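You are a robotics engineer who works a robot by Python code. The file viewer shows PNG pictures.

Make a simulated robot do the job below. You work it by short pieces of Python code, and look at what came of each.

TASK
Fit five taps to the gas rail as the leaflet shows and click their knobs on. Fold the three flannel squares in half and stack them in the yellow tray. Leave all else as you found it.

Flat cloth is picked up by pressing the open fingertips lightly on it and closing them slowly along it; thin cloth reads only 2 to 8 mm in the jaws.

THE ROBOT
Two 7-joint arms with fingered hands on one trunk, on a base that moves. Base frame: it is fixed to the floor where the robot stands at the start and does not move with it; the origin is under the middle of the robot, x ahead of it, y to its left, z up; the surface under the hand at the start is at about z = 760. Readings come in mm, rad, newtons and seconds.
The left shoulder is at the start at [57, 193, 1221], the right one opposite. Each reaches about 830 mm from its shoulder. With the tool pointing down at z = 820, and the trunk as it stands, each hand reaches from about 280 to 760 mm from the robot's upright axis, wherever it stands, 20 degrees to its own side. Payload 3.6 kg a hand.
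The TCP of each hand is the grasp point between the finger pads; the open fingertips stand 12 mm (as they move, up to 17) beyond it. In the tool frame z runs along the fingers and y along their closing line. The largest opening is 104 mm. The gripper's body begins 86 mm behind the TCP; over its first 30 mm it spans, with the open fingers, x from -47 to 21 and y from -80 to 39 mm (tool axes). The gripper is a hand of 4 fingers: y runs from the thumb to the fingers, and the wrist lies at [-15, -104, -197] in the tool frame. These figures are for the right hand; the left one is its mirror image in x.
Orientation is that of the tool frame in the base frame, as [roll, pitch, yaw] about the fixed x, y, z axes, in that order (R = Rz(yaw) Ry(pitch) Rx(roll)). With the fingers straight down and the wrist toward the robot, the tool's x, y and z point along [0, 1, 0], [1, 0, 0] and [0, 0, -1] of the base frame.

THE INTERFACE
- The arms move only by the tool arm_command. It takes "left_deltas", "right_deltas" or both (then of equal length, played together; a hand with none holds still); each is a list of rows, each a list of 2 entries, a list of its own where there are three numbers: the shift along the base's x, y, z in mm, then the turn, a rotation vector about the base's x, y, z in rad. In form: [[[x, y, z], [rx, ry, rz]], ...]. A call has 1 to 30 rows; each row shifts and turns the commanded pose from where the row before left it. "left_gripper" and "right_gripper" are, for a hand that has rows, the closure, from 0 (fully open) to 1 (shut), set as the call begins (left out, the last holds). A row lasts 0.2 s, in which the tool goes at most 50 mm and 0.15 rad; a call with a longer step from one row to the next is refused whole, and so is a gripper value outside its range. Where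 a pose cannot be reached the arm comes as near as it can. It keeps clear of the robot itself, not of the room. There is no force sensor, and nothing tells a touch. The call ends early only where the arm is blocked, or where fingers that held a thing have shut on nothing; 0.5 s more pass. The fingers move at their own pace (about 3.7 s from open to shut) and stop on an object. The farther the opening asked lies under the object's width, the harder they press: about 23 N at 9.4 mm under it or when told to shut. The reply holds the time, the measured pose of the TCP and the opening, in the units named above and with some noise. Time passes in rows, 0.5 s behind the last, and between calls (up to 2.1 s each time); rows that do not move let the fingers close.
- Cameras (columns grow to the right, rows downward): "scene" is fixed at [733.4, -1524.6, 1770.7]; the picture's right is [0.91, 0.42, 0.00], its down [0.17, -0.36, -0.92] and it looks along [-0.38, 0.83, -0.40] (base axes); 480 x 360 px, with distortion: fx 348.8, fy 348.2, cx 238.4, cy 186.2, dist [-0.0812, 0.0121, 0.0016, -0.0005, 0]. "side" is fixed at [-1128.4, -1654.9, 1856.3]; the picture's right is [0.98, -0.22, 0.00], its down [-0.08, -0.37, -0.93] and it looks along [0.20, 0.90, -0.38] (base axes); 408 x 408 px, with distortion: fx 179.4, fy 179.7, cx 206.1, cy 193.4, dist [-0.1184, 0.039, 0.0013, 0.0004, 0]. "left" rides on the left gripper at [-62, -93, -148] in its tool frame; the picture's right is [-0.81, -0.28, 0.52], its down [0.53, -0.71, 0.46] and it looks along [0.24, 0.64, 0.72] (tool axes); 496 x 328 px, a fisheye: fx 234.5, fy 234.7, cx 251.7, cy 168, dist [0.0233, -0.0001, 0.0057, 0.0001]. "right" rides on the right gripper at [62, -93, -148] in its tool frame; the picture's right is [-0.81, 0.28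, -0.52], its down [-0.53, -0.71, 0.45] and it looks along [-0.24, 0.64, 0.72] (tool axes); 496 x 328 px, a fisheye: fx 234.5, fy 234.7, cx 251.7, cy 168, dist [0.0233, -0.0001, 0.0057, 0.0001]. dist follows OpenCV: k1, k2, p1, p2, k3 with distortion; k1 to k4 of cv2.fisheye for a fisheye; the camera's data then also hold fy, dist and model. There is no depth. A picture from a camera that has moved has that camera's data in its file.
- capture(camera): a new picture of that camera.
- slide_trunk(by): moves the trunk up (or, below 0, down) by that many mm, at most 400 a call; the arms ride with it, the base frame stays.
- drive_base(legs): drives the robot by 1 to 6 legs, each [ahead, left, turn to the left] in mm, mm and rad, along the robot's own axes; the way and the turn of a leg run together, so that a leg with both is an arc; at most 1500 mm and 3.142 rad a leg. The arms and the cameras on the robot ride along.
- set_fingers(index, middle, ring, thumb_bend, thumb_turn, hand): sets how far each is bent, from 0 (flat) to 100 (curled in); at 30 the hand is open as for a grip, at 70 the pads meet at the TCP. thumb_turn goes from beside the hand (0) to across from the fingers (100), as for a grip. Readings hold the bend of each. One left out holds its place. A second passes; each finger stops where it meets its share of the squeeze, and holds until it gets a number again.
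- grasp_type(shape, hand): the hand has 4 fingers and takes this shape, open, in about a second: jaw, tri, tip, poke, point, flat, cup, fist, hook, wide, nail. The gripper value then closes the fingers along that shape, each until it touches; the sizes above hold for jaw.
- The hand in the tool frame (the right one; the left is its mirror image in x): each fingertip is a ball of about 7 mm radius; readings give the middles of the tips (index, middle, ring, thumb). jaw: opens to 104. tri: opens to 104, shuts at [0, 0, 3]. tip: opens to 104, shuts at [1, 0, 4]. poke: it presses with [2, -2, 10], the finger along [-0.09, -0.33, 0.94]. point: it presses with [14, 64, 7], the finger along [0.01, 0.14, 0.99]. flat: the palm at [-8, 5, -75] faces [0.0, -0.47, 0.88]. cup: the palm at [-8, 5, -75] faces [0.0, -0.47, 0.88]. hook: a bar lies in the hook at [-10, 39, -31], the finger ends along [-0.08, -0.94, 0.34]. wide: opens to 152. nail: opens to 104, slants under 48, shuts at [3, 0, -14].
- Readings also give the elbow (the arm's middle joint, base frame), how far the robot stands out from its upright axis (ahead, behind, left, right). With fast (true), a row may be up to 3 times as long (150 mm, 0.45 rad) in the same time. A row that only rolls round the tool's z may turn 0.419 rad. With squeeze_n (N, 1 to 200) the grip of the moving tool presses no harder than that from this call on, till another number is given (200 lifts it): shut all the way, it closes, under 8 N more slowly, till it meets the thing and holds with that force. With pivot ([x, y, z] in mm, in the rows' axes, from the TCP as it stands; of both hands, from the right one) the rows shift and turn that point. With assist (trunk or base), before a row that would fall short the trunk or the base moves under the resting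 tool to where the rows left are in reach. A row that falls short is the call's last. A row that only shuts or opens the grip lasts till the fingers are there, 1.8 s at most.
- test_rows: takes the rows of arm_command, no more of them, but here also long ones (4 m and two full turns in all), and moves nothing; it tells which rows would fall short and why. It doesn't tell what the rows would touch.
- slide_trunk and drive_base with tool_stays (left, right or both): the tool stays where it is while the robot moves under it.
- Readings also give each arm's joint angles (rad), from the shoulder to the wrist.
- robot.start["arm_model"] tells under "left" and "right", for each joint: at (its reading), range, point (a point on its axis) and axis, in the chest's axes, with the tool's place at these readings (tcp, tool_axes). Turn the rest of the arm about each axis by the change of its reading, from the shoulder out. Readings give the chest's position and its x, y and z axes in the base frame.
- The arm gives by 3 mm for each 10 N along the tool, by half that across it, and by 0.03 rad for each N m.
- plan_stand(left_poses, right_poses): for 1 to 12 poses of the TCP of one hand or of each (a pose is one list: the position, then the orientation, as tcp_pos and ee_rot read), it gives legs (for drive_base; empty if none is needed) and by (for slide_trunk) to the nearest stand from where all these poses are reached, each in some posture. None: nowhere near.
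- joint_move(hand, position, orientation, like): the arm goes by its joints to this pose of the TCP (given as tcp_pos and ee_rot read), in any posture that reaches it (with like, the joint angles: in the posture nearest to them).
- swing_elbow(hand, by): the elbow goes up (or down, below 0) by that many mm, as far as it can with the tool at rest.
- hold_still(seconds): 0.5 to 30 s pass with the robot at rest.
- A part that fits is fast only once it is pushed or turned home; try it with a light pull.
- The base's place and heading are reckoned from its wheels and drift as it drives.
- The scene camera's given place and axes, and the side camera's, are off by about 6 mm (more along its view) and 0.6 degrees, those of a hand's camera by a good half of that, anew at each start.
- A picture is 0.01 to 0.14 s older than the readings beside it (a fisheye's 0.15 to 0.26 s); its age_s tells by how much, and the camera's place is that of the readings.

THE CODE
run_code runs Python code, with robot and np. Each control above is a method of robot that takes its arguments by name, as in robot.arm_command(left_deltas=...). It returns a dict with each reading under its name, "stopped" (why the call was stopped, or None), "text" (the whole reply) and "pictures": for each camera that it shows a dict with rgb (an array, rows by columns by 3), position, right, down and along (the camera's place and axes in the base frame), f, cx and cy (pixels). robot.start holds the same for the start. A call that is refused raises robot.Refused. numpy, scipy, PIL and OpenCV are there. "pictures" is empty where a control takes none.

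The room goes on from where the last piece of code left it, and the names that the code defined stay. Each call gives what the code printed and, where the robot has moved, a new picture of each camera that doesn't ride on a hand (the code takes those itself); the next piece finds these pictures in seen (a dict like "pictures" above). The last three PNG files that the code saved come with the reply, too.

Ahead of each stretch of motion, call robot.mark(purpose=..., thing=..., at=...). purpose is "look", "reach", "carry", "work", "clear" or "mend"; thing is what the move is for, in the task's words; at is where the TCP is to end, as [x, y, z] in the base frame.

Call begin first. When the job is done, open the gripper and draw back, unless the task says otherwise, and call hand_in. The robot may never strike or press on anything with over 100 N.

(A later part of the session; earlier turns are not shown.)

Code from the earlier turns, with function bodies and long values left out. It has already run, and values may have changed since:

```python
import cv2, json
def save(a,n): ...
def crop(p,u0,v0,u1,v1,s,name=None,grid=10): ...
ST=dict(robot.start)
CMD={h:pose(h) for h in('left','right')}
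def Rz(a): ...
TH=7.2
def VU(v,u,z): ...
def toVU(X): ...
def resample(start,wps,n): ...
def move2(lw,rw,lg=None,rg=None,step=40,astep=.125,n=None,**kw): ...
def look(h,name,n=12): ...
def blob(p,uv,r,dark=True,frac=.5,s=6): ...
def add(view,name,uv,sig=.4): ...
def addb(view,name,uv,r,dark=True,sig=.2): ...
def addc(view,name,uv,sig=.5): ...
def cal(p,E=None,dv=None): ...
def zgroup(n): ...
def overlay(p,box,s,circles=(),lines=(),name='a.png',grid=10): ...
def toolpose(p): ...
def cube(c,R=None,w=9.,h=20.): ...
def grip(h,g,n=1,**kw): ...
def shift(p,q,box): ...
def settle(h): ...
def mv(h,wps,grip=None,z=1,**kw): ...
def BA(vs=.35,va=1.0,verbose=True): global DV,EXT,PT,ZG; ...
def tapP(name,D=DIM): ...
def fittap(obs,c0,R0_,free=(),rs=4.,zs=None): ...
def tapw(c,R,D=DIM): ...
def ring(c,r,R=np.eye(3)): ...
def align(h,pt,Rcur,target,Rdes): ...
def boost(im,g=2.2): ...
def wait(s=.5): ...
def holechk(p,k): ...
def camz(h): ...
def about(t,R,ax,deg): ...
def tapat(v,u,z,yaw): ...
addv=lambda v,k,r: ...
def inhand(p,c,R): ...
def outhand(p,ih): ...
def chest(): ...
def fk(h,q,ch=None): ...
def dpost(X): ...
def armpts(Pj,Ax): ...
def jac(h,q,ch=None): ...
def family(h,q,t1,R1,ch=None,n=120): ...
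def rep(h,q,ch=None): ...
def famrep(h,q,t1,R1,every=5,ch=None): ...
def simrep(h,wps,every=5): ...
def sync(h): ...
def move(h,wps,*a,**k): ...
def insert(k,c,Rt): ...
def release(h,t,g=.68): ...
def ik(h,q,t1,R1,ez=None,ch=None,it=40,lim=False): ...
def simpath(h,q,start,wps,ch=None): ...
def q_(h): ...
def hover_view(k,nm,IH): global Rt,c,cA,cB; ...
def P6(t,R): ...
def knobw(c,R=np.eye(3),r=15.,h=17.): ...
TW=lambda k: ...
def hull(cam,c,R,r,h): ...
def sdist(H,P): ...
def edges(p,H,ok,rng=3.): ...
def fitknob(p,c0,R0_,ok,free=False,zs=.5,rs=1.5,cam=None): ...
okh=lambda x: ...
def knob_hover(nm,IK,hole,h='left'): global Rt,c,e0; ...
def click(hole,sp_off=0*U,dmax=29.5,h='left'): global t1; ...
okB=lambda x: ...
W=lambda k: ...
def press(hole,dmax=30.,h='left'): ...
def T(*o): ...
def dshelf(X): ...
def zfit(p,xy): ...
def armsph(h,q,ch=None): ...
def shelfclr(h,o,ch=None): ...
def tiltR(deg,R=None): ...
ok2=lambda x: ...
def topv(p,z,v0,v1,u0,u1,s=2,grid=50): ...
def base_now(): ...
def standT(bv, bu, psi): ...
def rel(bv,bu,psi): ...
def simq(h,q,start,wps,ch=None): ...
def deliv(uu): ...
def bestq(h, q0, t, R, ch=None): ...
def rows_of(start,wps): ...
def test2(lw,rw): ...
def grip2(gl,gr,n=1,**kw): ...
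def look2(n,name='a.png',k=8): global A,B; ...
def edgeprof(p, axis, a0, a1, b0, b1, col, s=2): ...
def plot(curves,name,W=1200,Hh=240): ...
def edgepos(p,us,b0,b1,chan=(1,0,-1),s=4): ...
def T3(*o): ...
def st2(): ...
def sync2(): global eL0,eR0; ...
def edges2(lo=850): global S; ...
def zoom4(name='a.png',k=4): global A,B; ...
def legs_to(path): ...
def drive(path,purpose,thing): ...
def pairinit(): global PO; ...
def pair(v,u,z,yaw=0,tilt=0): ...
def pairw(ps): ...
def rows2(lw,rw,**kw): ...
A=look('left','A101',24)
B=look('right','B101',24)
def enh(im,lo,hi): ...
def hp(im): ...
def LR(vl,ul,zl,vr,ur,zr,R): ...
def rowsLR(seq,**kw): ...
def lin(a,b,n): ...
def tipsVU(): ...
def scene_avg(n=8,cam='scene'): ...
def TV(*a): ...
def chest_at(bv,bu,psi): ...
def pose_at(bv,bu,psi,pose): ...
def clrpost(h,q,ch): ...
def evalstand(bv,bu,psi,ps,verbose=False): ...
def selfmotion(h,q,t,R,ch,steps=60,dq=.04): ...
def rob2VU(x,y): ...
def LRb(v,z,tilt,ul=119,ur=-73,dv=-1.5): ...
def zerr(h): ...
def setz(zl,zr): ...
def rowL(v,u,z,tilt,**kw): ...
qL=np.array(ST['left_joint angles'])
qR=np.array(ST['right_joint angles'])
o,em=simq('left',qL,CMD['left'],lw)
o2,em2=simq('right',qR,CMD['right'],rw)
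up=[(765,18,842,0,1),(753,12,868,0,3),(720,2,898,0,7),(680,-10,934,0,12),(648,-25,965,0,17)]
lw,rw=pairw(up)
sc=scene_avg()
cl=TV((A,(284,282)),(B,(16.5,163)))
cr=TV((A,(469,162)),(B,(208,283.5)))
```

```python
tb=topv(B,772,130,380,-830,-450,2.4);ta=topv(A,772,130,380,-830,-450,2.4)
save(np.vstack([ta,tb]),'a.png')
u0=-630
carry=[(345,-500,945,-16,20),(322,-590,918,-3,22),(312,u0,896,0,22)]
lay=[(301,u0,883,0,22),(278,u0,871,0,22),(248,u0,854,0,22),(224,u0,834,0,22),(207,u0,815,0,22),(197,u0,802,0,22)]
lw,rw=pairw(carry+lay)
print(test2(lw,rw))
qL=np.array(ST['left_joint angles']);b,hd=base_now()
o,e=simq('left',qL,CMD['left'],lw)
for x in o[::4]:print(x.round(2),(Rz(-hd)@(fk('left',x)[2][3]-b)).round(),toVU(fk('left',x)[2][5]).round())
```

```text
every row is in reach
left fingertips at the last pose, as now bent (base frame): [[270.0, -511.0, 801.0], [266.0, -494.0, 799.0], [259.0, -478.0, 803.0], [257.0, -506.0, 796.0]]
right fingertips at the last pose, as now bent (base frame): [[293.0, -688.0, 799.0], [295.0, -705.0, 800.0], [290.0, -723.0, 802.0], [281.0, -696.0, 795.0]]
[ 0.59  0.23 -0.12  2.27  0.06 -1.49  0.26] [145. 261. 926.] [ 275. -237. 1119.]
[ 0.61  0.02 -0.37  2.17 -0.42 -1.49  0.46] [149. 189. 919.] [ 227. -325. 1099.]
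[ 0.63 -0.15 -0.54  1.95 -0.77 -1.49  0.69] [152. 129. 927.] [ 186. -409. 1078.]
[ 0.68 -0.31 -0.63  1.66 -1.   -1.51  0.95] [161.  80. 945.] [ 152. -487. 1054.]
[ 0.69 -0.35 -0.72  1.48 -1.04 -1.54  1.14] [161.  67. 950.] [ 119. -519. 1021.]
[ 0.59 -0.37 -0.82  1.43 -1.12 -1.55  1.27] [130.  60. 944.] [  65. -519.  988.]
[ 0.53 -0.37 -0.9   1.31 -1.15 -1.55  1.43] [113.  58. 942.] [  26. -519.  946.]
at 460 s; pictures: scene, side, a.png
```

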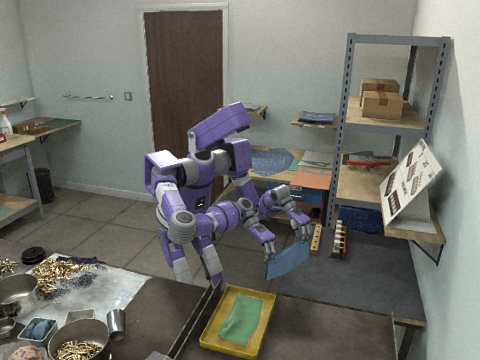

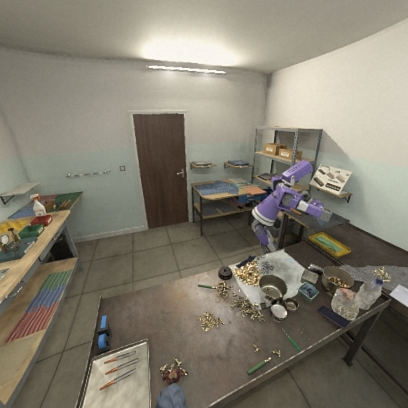

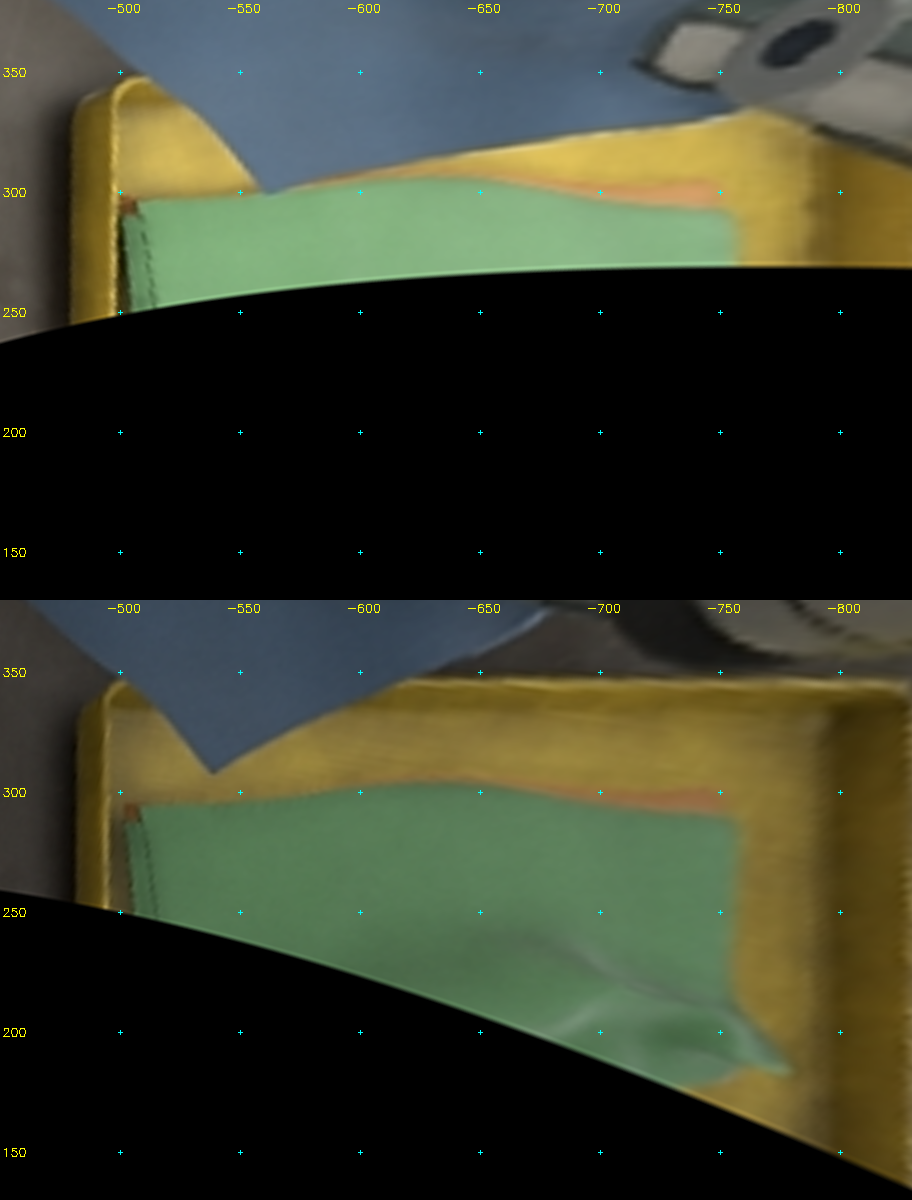

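```python
u0=-635
carry=[(345,-500,945,-16,20),(322,-592,918,-3,22),(312,u0,896,0,22)]
lw,rw=pairw(carry)
robot.mark(purpose='carry',thing='blue flannel square',at=list(VU(197,u0,802)))
move2(lw,rw,n=12)
wait(.6);b,hd=base_now();print(ST['left_joint angles'],(Rz(-hd)@(np.array(ST['left_elbow'])-b)).round())
look2(214,'a.png')
```

```text
left t=463.8 stopped: None tcp [ 376.5 -495.4  896.2] err [-0.66  0.74  0.2 ] rot err [-0.14  0.18 -0.14] grip 0.0
right t=463.8 stopped: None tcp [ 401.2 -685.7  895.4] err [ 0.1  -0.06 -0.6 ] rot err [-0.17  0.   -0.2 ] grip 0.0
[1.005, -0.134, -1.009, 1.473, -0.613, -1.796, 1.335] [245. 125. 976.]
at 464 s; pictures: scene, side, a.png
```

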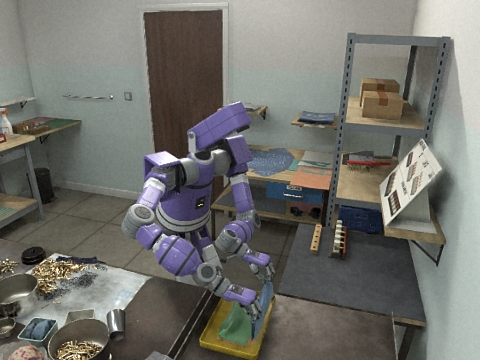

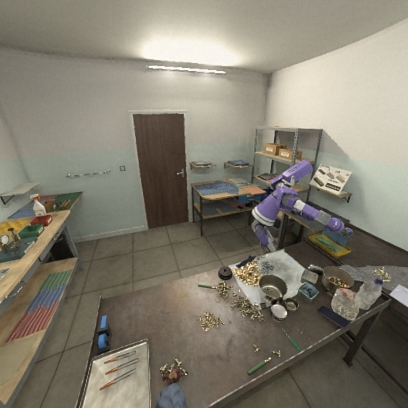

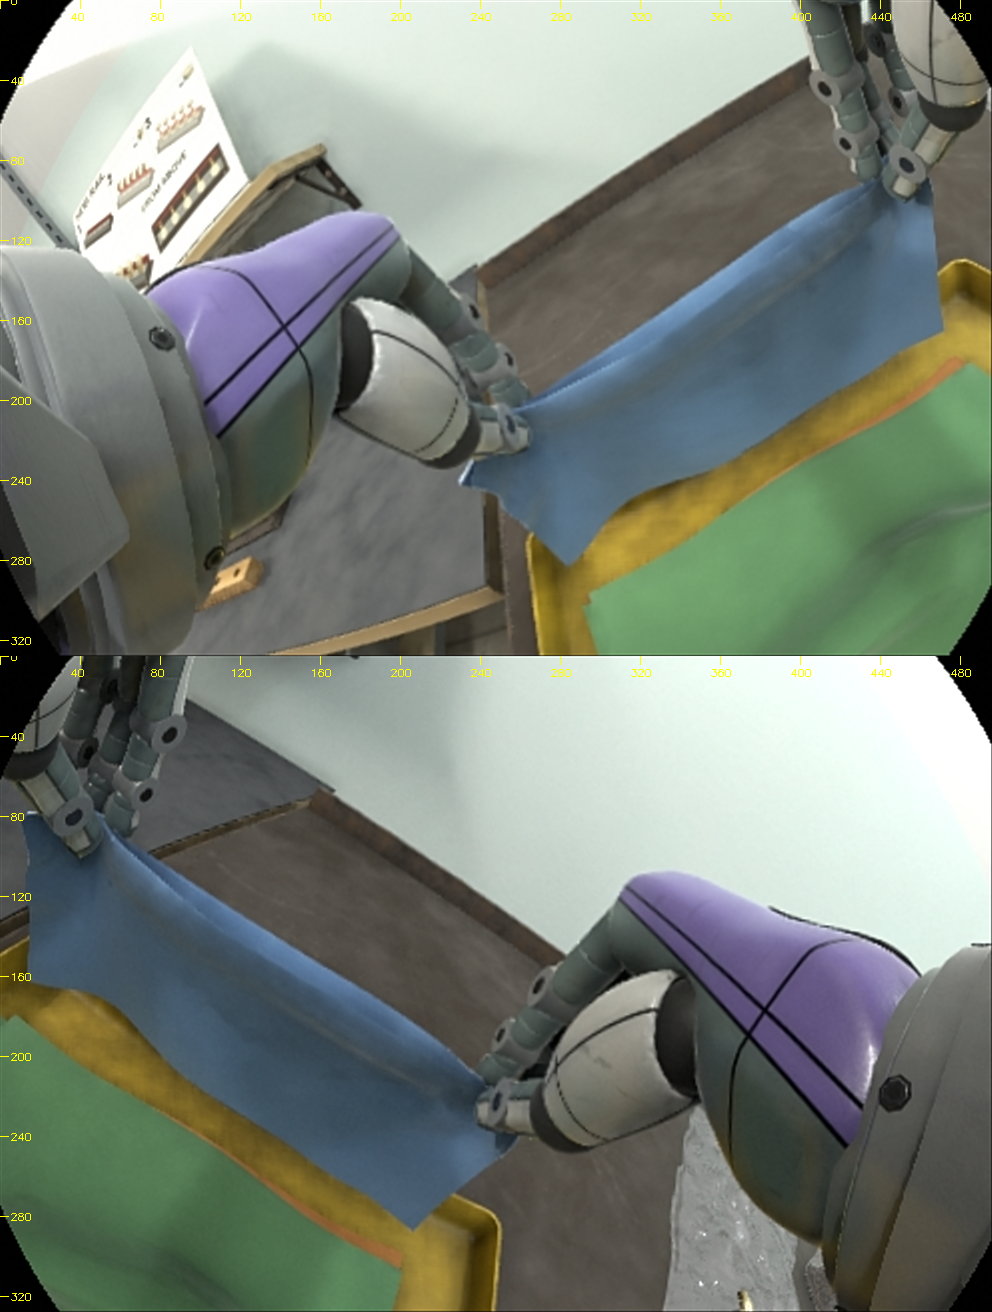

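```python
print('blue',TV((A,(284,283)),(B,(14.5,163.5))),TV((A,(471.5,165)),(B,(207,286.5))))
print('green',TV((A,(294.5,296)),(B,(8,179))),TV((A,(483,181.5)),(B,(200,305))))
lay=[(300,u0,882,0,22),(277,u0,870,0,22),(247,u0,853,0,22),(222,u0,833,0,22),(204,u0,815,0,22),(193,u0,802,0,22)]
lw,rw=pairw(lay);print(test2(lw,rw))
```

```text
blue [ 310.4 -505.1  782.2] [ 311.8 -753.8  782.7]
green [ 295.3 -510.   772.5] [ 296.4 -757.7  764.8]
every row is in reach
left fingertips at the last pose, as now bent (base frame): [[266.0, -517.0, 801.0], [263.0, -499.0, 799.0], [255.0, -484.0, 802.0], [254.0, -511.0, 796.0]]
right fingertips at the last pose, as now bent (base frame): [[290.0, -694.0, 799.0], [291.0, -711.0, 800.0], [287.0, -728.0, 801.0], [277.0, -701.0, 795.0]]
at 464 s; pictures: scene, side
```

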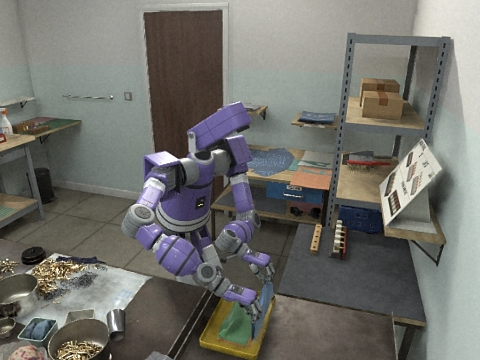

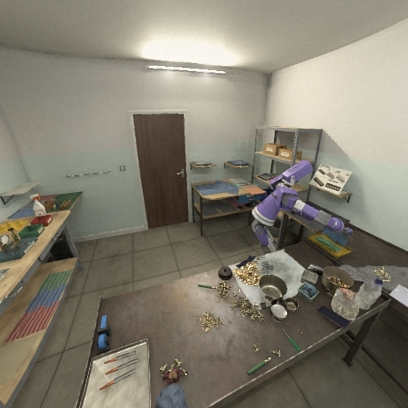

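```python
u0=-638
lay=[(297,u0,883,0,22),(274,u0,871,0,22),(244,u0,854,0,22),(219,u0,834,0,22),(201,u0,815,0,22),(190,u0,800,0,22)]
lw,rw=pairw(lay)
robot.mark(purpose='carry',thing='blue flannel square',at=list(VU(190,u0,800)))
move2(lw,rw,n=12)
wait(.5)
look2(215,'a.png')
sc=scene_avg();save(topv(sc,776,100,380,-830,-450,2.5),'b.png')
```

```text
left t=467.5 stopped: None tcp [ 256.5 -514.2  800.2] err [0.   0.21 0.2 ] rot err [-0.12  0.06 -0.14] grip 0.0
right t=467.5 stopped: None tcp [ 280.4 -704.1  799.1] err [-0.03 -0.2  -0.9 ] rot err [-0.17  0.   -0.2 ] grip 0.0
at 468 s; pictures: scene, side, a.png, b.png
```

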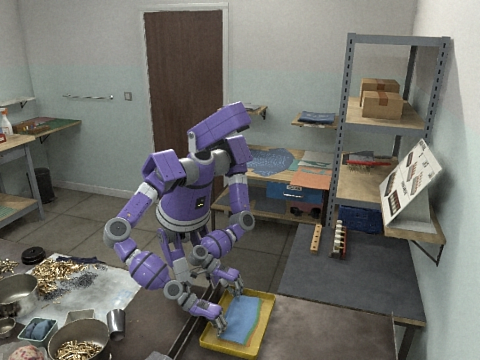

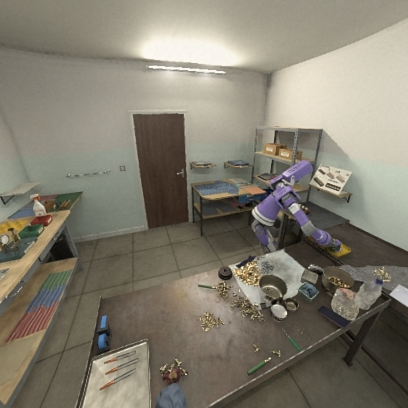

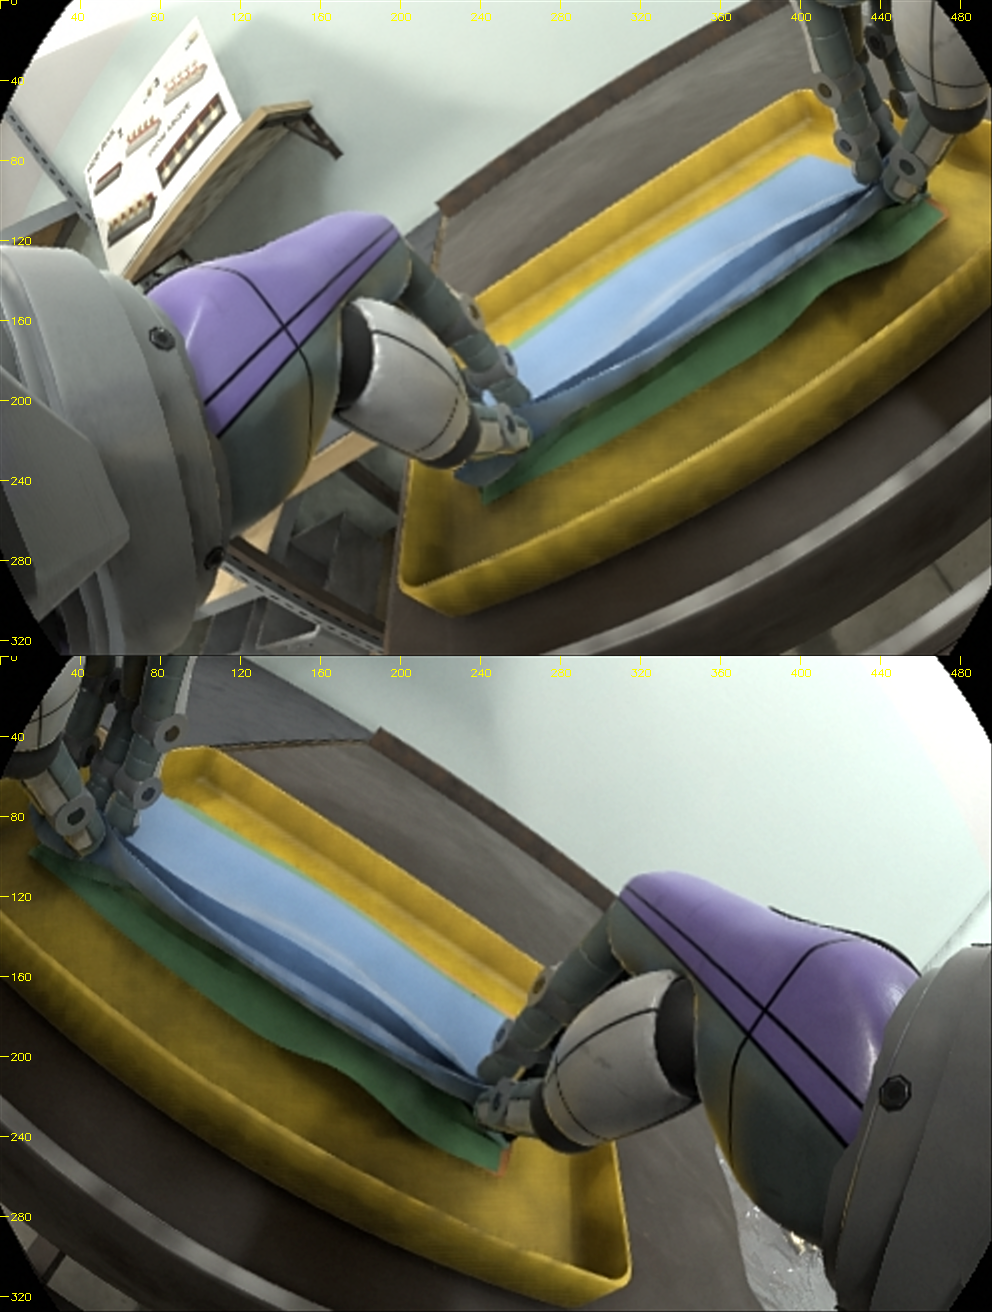

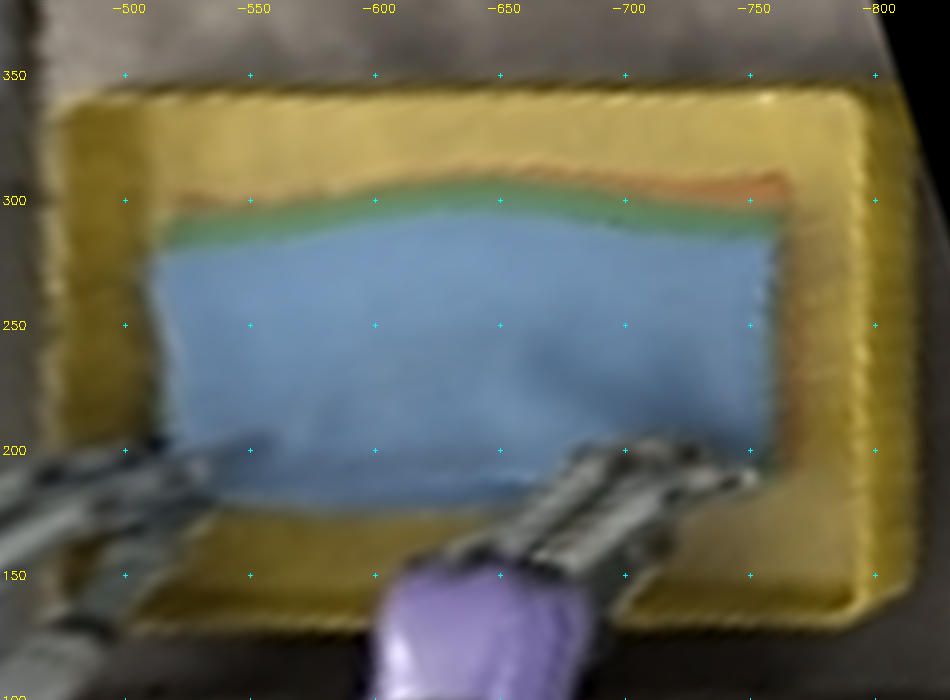

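```python
lw,rw=pairw([(189,u0,795,0,18)])
rows2(lw,rw)
robot.mark(purpose='clear',thing='blue flannel square',at=list(VU(205,u0,880)))
grip2(.66,.66)
zoom4('b.png')
lw,rw=pairw([(182,u0,799,0,14),(177,u0,808,0,10),(178,u0,832,0,8),(205,u0,880,0,8)])
print(test2(lw,rw)[:40])
```

```text
stopped None 468.8
left t=469.9 stopped: None tcp [ 255.9 -514.3  795. ] err [0.4  0.23 0.  ] rot err [-0.09 -0.21 -0.03] grip 36.1
right t=469.9 stopped: None tcp [ 279.2 -704.2  793.9] err [-0.24 -0.17 -1.1 ] rot err [-0.11 -0.04 -0.14] grip 35.4
[[-6.4, 24.2, 4.0], [11.1, 24.9, 4.3], [27.2, 24.9, 0.1], [0.3, -26.5, 2.6]] [[5.9, 25.5, 4.7], [-11.9, 25.9, 3.1], [-26.6, 25.4, -0.4], [-0.5, -26.6, 3.2]]
every row is in reach
left fingertips at
at 470 s; pictures: scene, side, b.png
```

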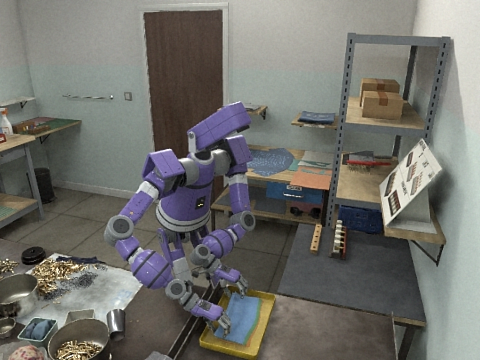

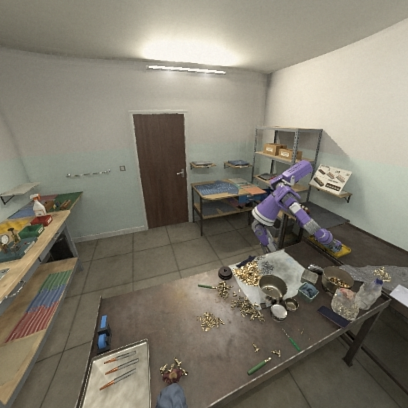

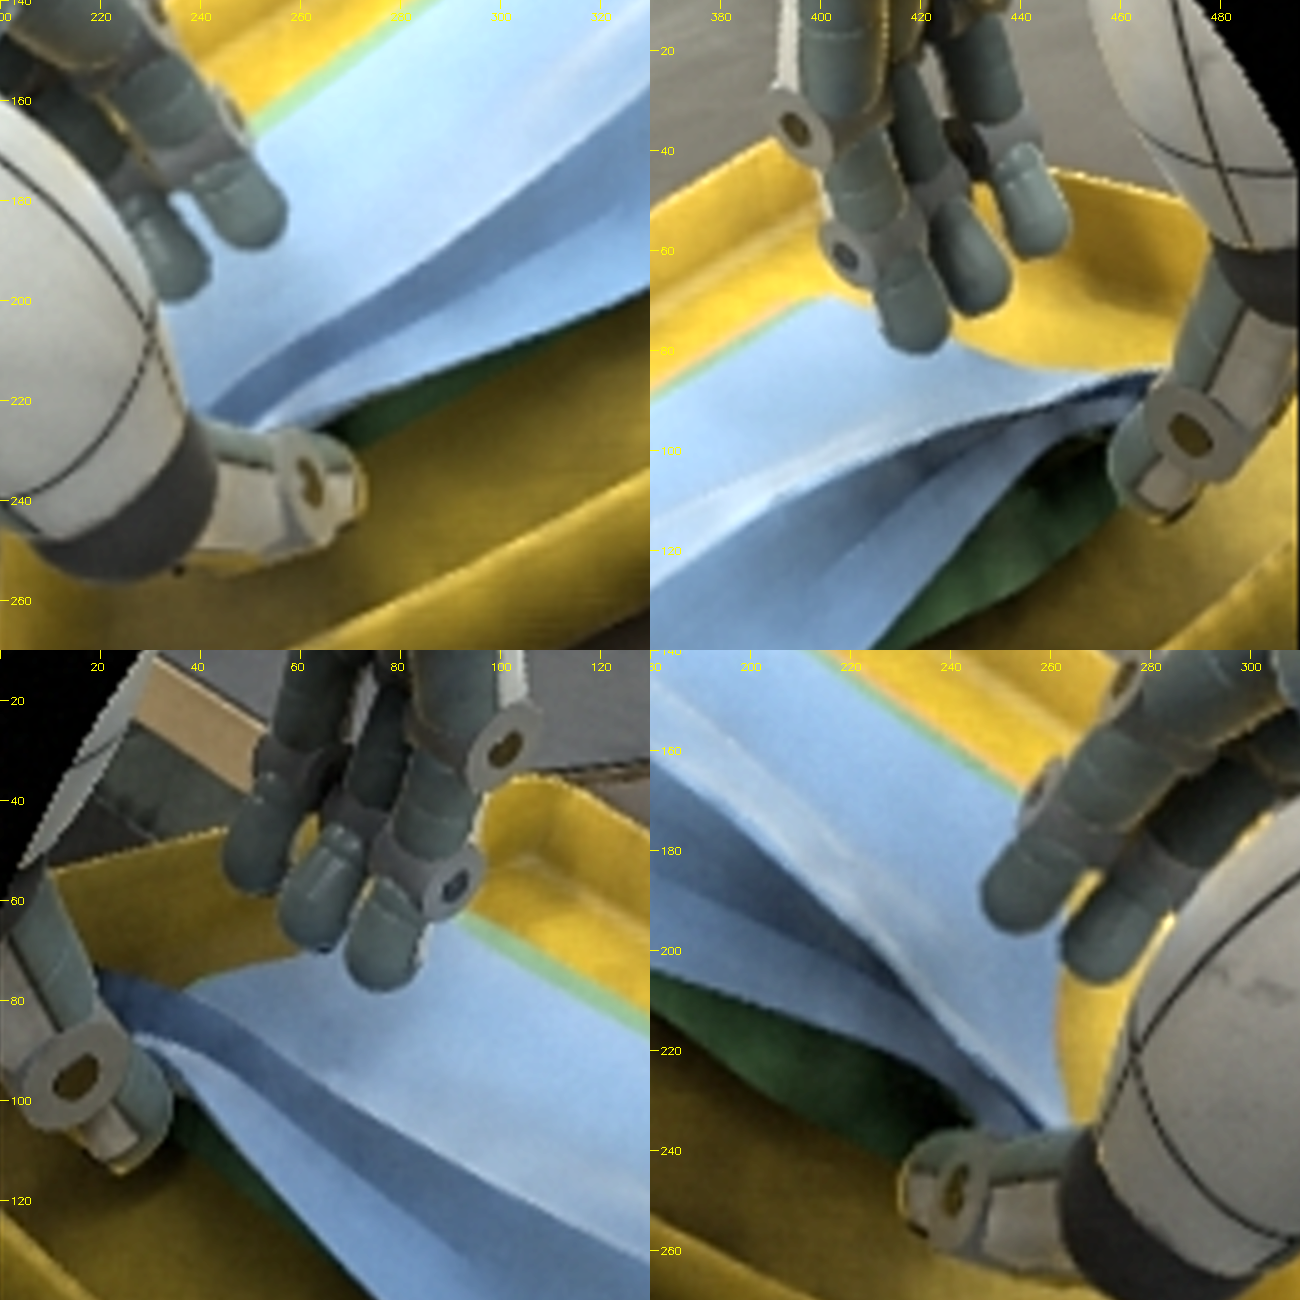

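```python
move2(lw,rw,n=6)
wait(.6)
look2(216,'a.png')
tb=topv(B,780,130,380,-830,-450,2.4);ta=topv(A,780,130,380,-830,-450,2.4)
save(np.vstack([ta,tb]),'b.png')
sc=scene_avg();save(crop(sc,195,280,285,360,11,None,10),'c.png')
```

```text
left t=471.6 stopped: None tcp [ 270.8 -512.1  880.3] err [-0.58  0.43  0.3 ] rot err [-0.14  0.16 -0.14] grip 36.0
right t=471.6 stopped: None tcp [ 295.3 -702.5  879.6] err [-0.02 -0.48 -0.4 ] rot err [-0.01  0.12 -0.03] grip 35.7
at 472 s; pictures: scene, side, a.png, b.png, c.png
```

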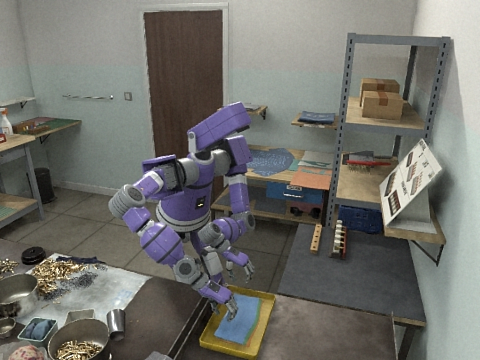

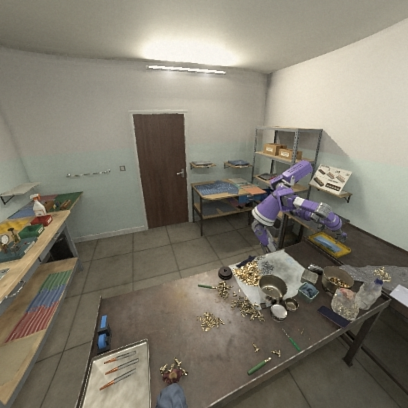

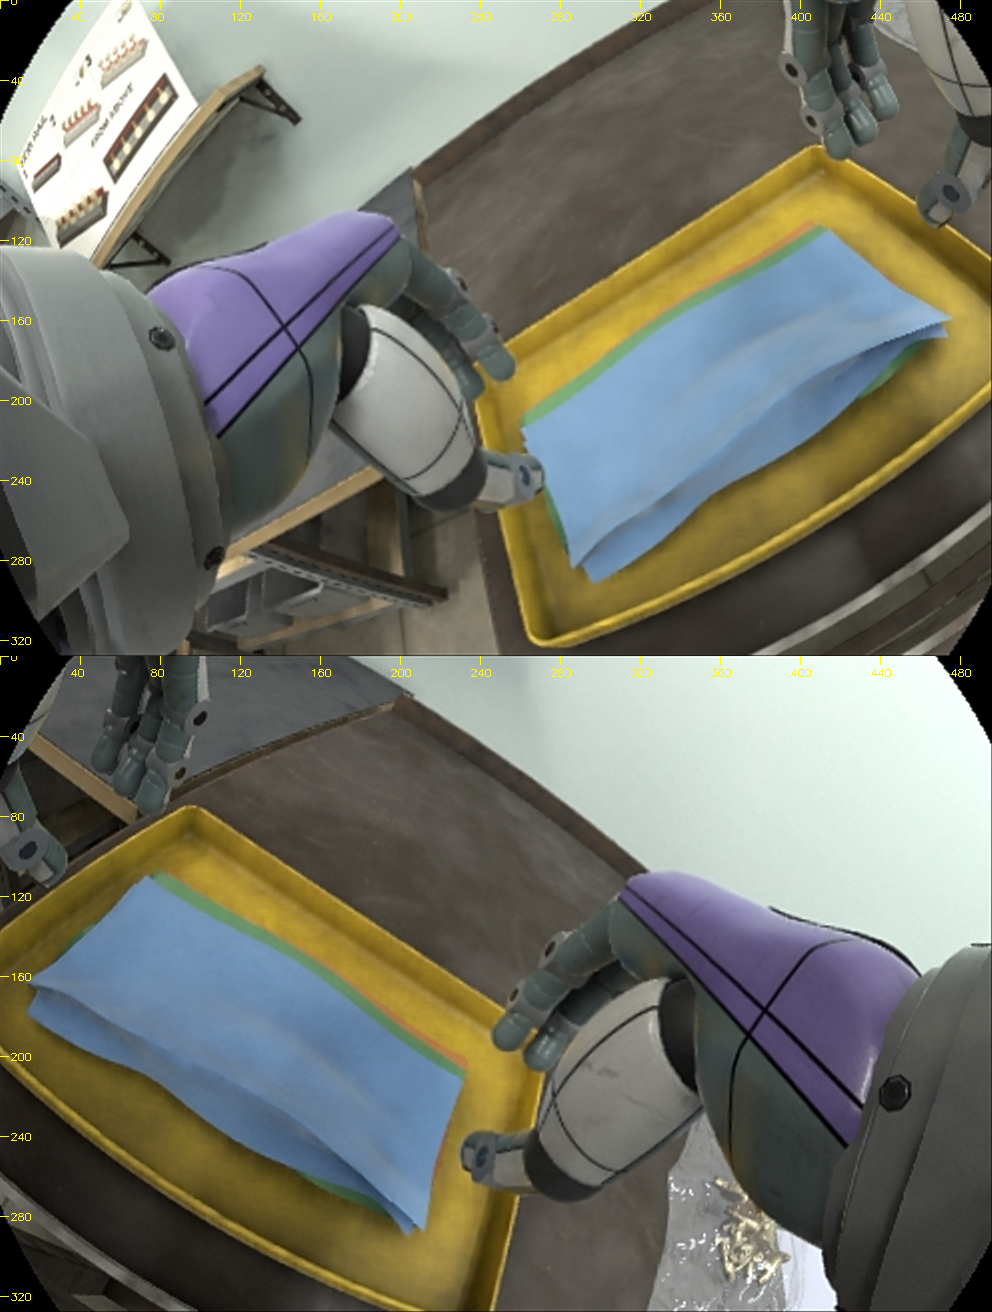

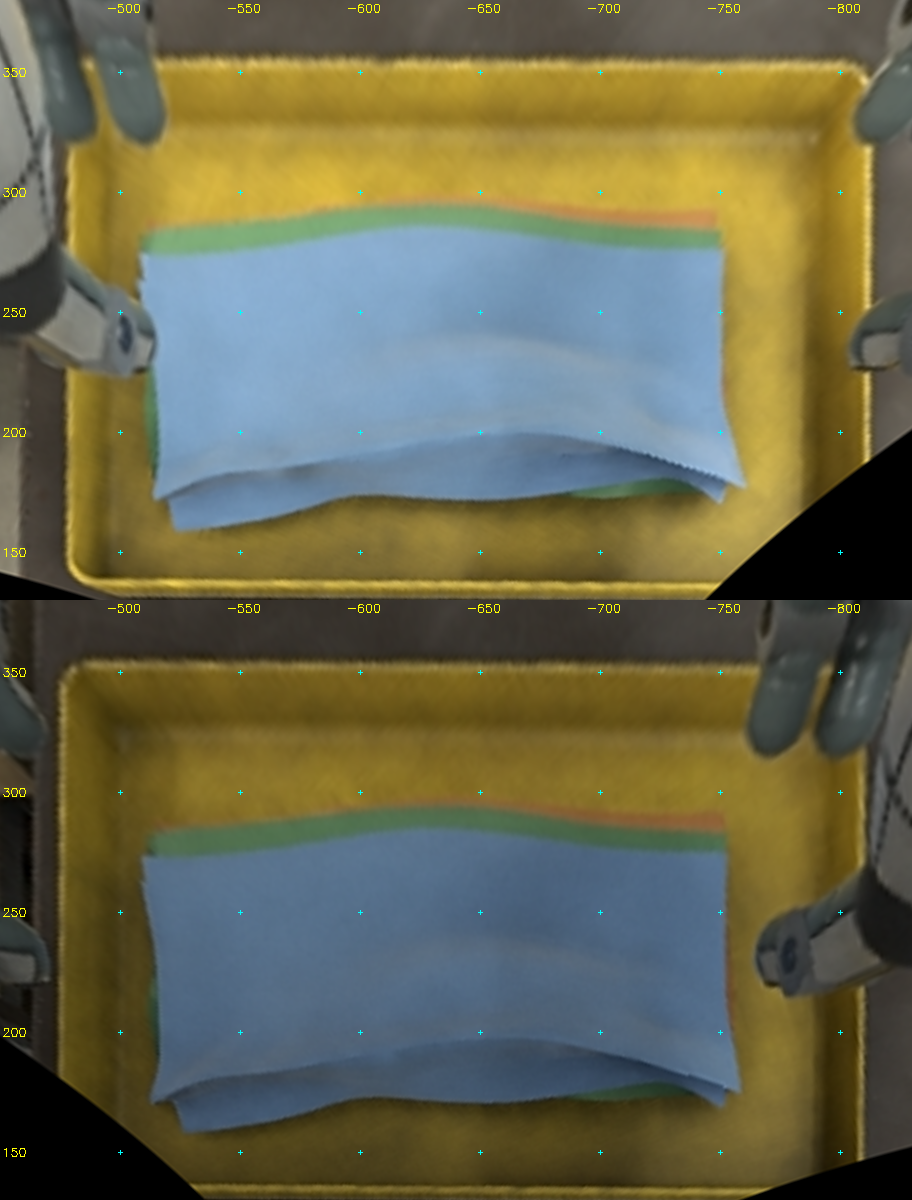

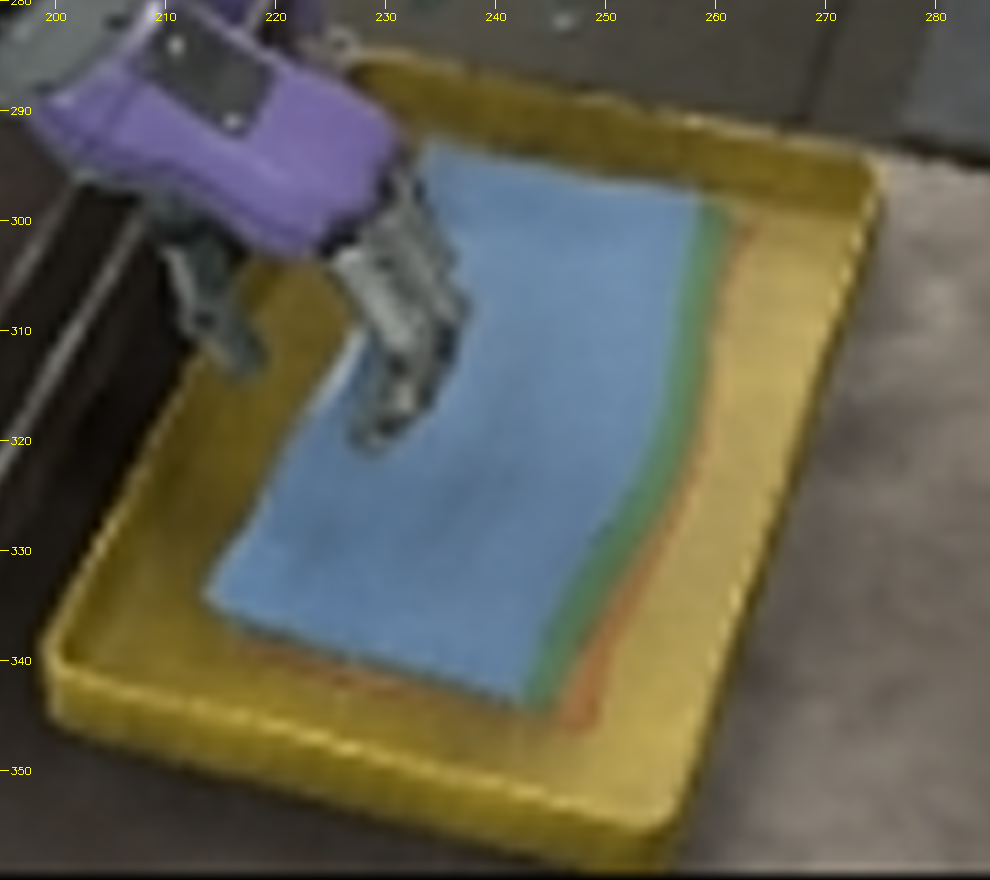

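```python
print('far L',TV((A,(262,214)),(B,(75.5,110.5))),'far R',TV((A,(414.5,115.5)),(B,(231.5,210.5))))
print('fold L',TV((A,(297,291.5)),(B,(13,179))),'ridge L',TV((A,(286,283.5)),(B,(16,163.5))))
print('fold R',TV((A,(473.5,168.5)),(B,(204.5,289))),'ridge R',TV((A,(476,160)),(B,(212.5,287))))
s0=robot.start['pictures']['scene']['rgb'];d0=robot.start['pictures']['side']['rgb'];sd=scene_avg(8,'side')
up_=lambda x,k:cv2.resize(x,None,fx=k,fy=k,interpolation=cv2.INTER_CUBIC)
save(np.vstack([up_(s0,2),up_(sc['rgb'],2)]),'a.png')
def dif(a,b):
    a=cv2.GaussianBlur(a.astype(np.float32),(0,0),1);b=cv2.GaussianBlur(b.astype(np.float32),(0,0),1);b*=a.mean((0,1))/b.mean((0,1));return np.clip(np.abs(a-b)*4,0,255).astype(np.uint8)
save(up_(dif(s0,sc['rgb']),2),'b.png');save(np.hstack([up_(sd['rgb'],2)[250:,:],up_(dif(d0,sd['rgb']),2)[250:,:]]),'c.png')
```

```text
far L [ 279.4 -507.9  772.7] far R [ 278.4 -752.8  776.8]
fold L [ 161.8 -519.2  767.7] ridge L [ 174.5 -511.9  773.8]
fold R [ 172.4 -753.9  772.9] ridge R [ 175.  -758.3  782. ]
at 472 s; pictures: a.png, b.png, c.png
```

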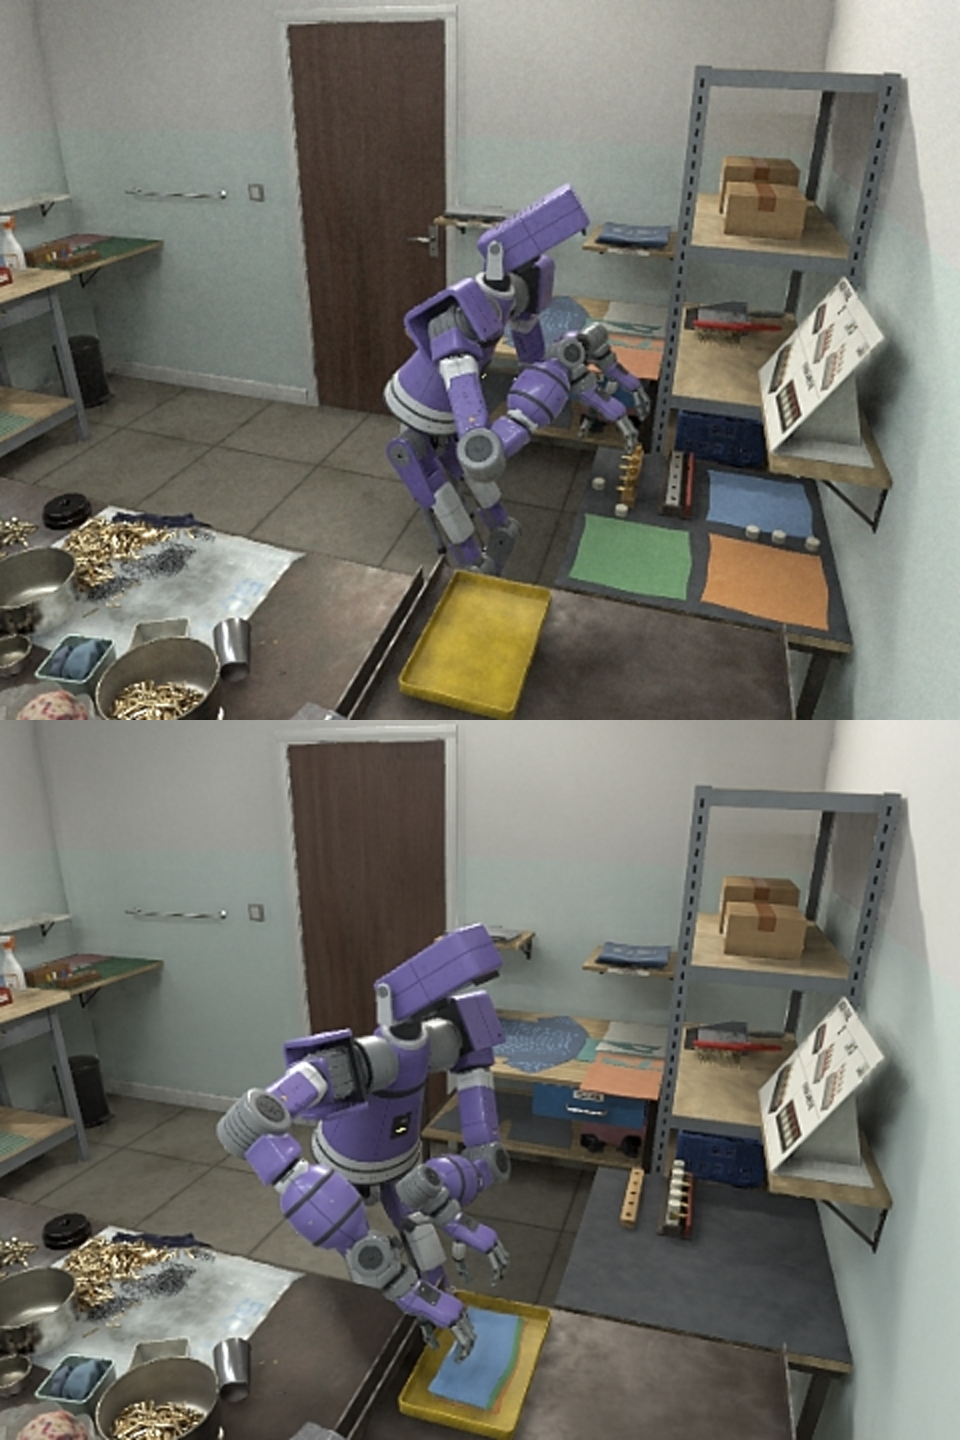

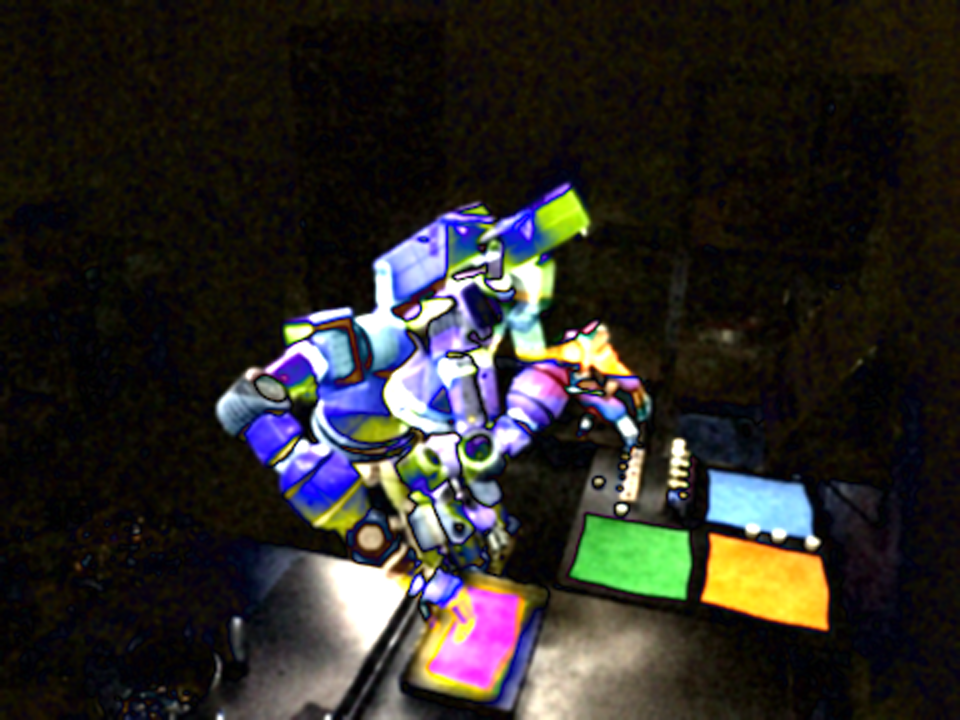

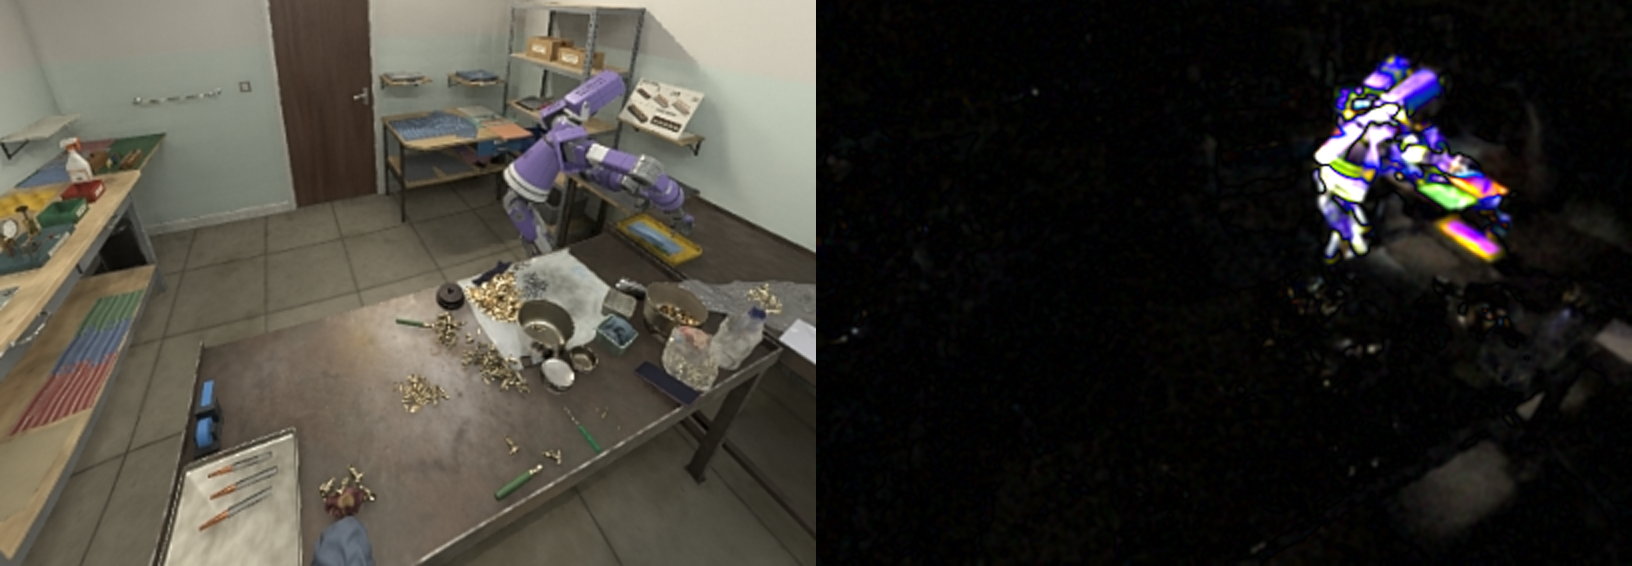

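```python
lw,rw=pairw([(215,-590,925,-6,10),(235,-520,960,-15,12)])
t=test2(lw,rw);print(t[:60])
if t.startswith('every row'):
    robot.mark(purpose='clear',thing='flannel squares in the yellow tray',at=list(rw[-1][0]))
    move2(lw,rw,lg=0,rg=0,n=7)
    wait(1.5);print(ST['left_grip_width'],ST['right_grip_width'])
    sc=scene_avg()
    save(np.hstack([crop(sc,190,270,290,360,7,None,10),cv2.resize(crop(sc,315,210,360,270,12,None,10),(473,630))]),'a.png')
    look2(217,'b.png')
```

```text
every row is in reach
left fingertips at the last pose, as n
left t=474.1 stopped: None tcp [ 311.5 -391.1  960.7] err [0.22 0.73 0.7 ] rot err [ 0.13  0.09 -0.1 ] grip 95.9
right t=474.1 stopped: None tcp [ 286.  -581.3  959.6] err [ 0.64 -0.24 -0.4 ] rot err [-0.13 -0.11 -0.32] grip 96.5
95.9 96.5
at 479 s; pictures: scene, side, a.png, b.png
```

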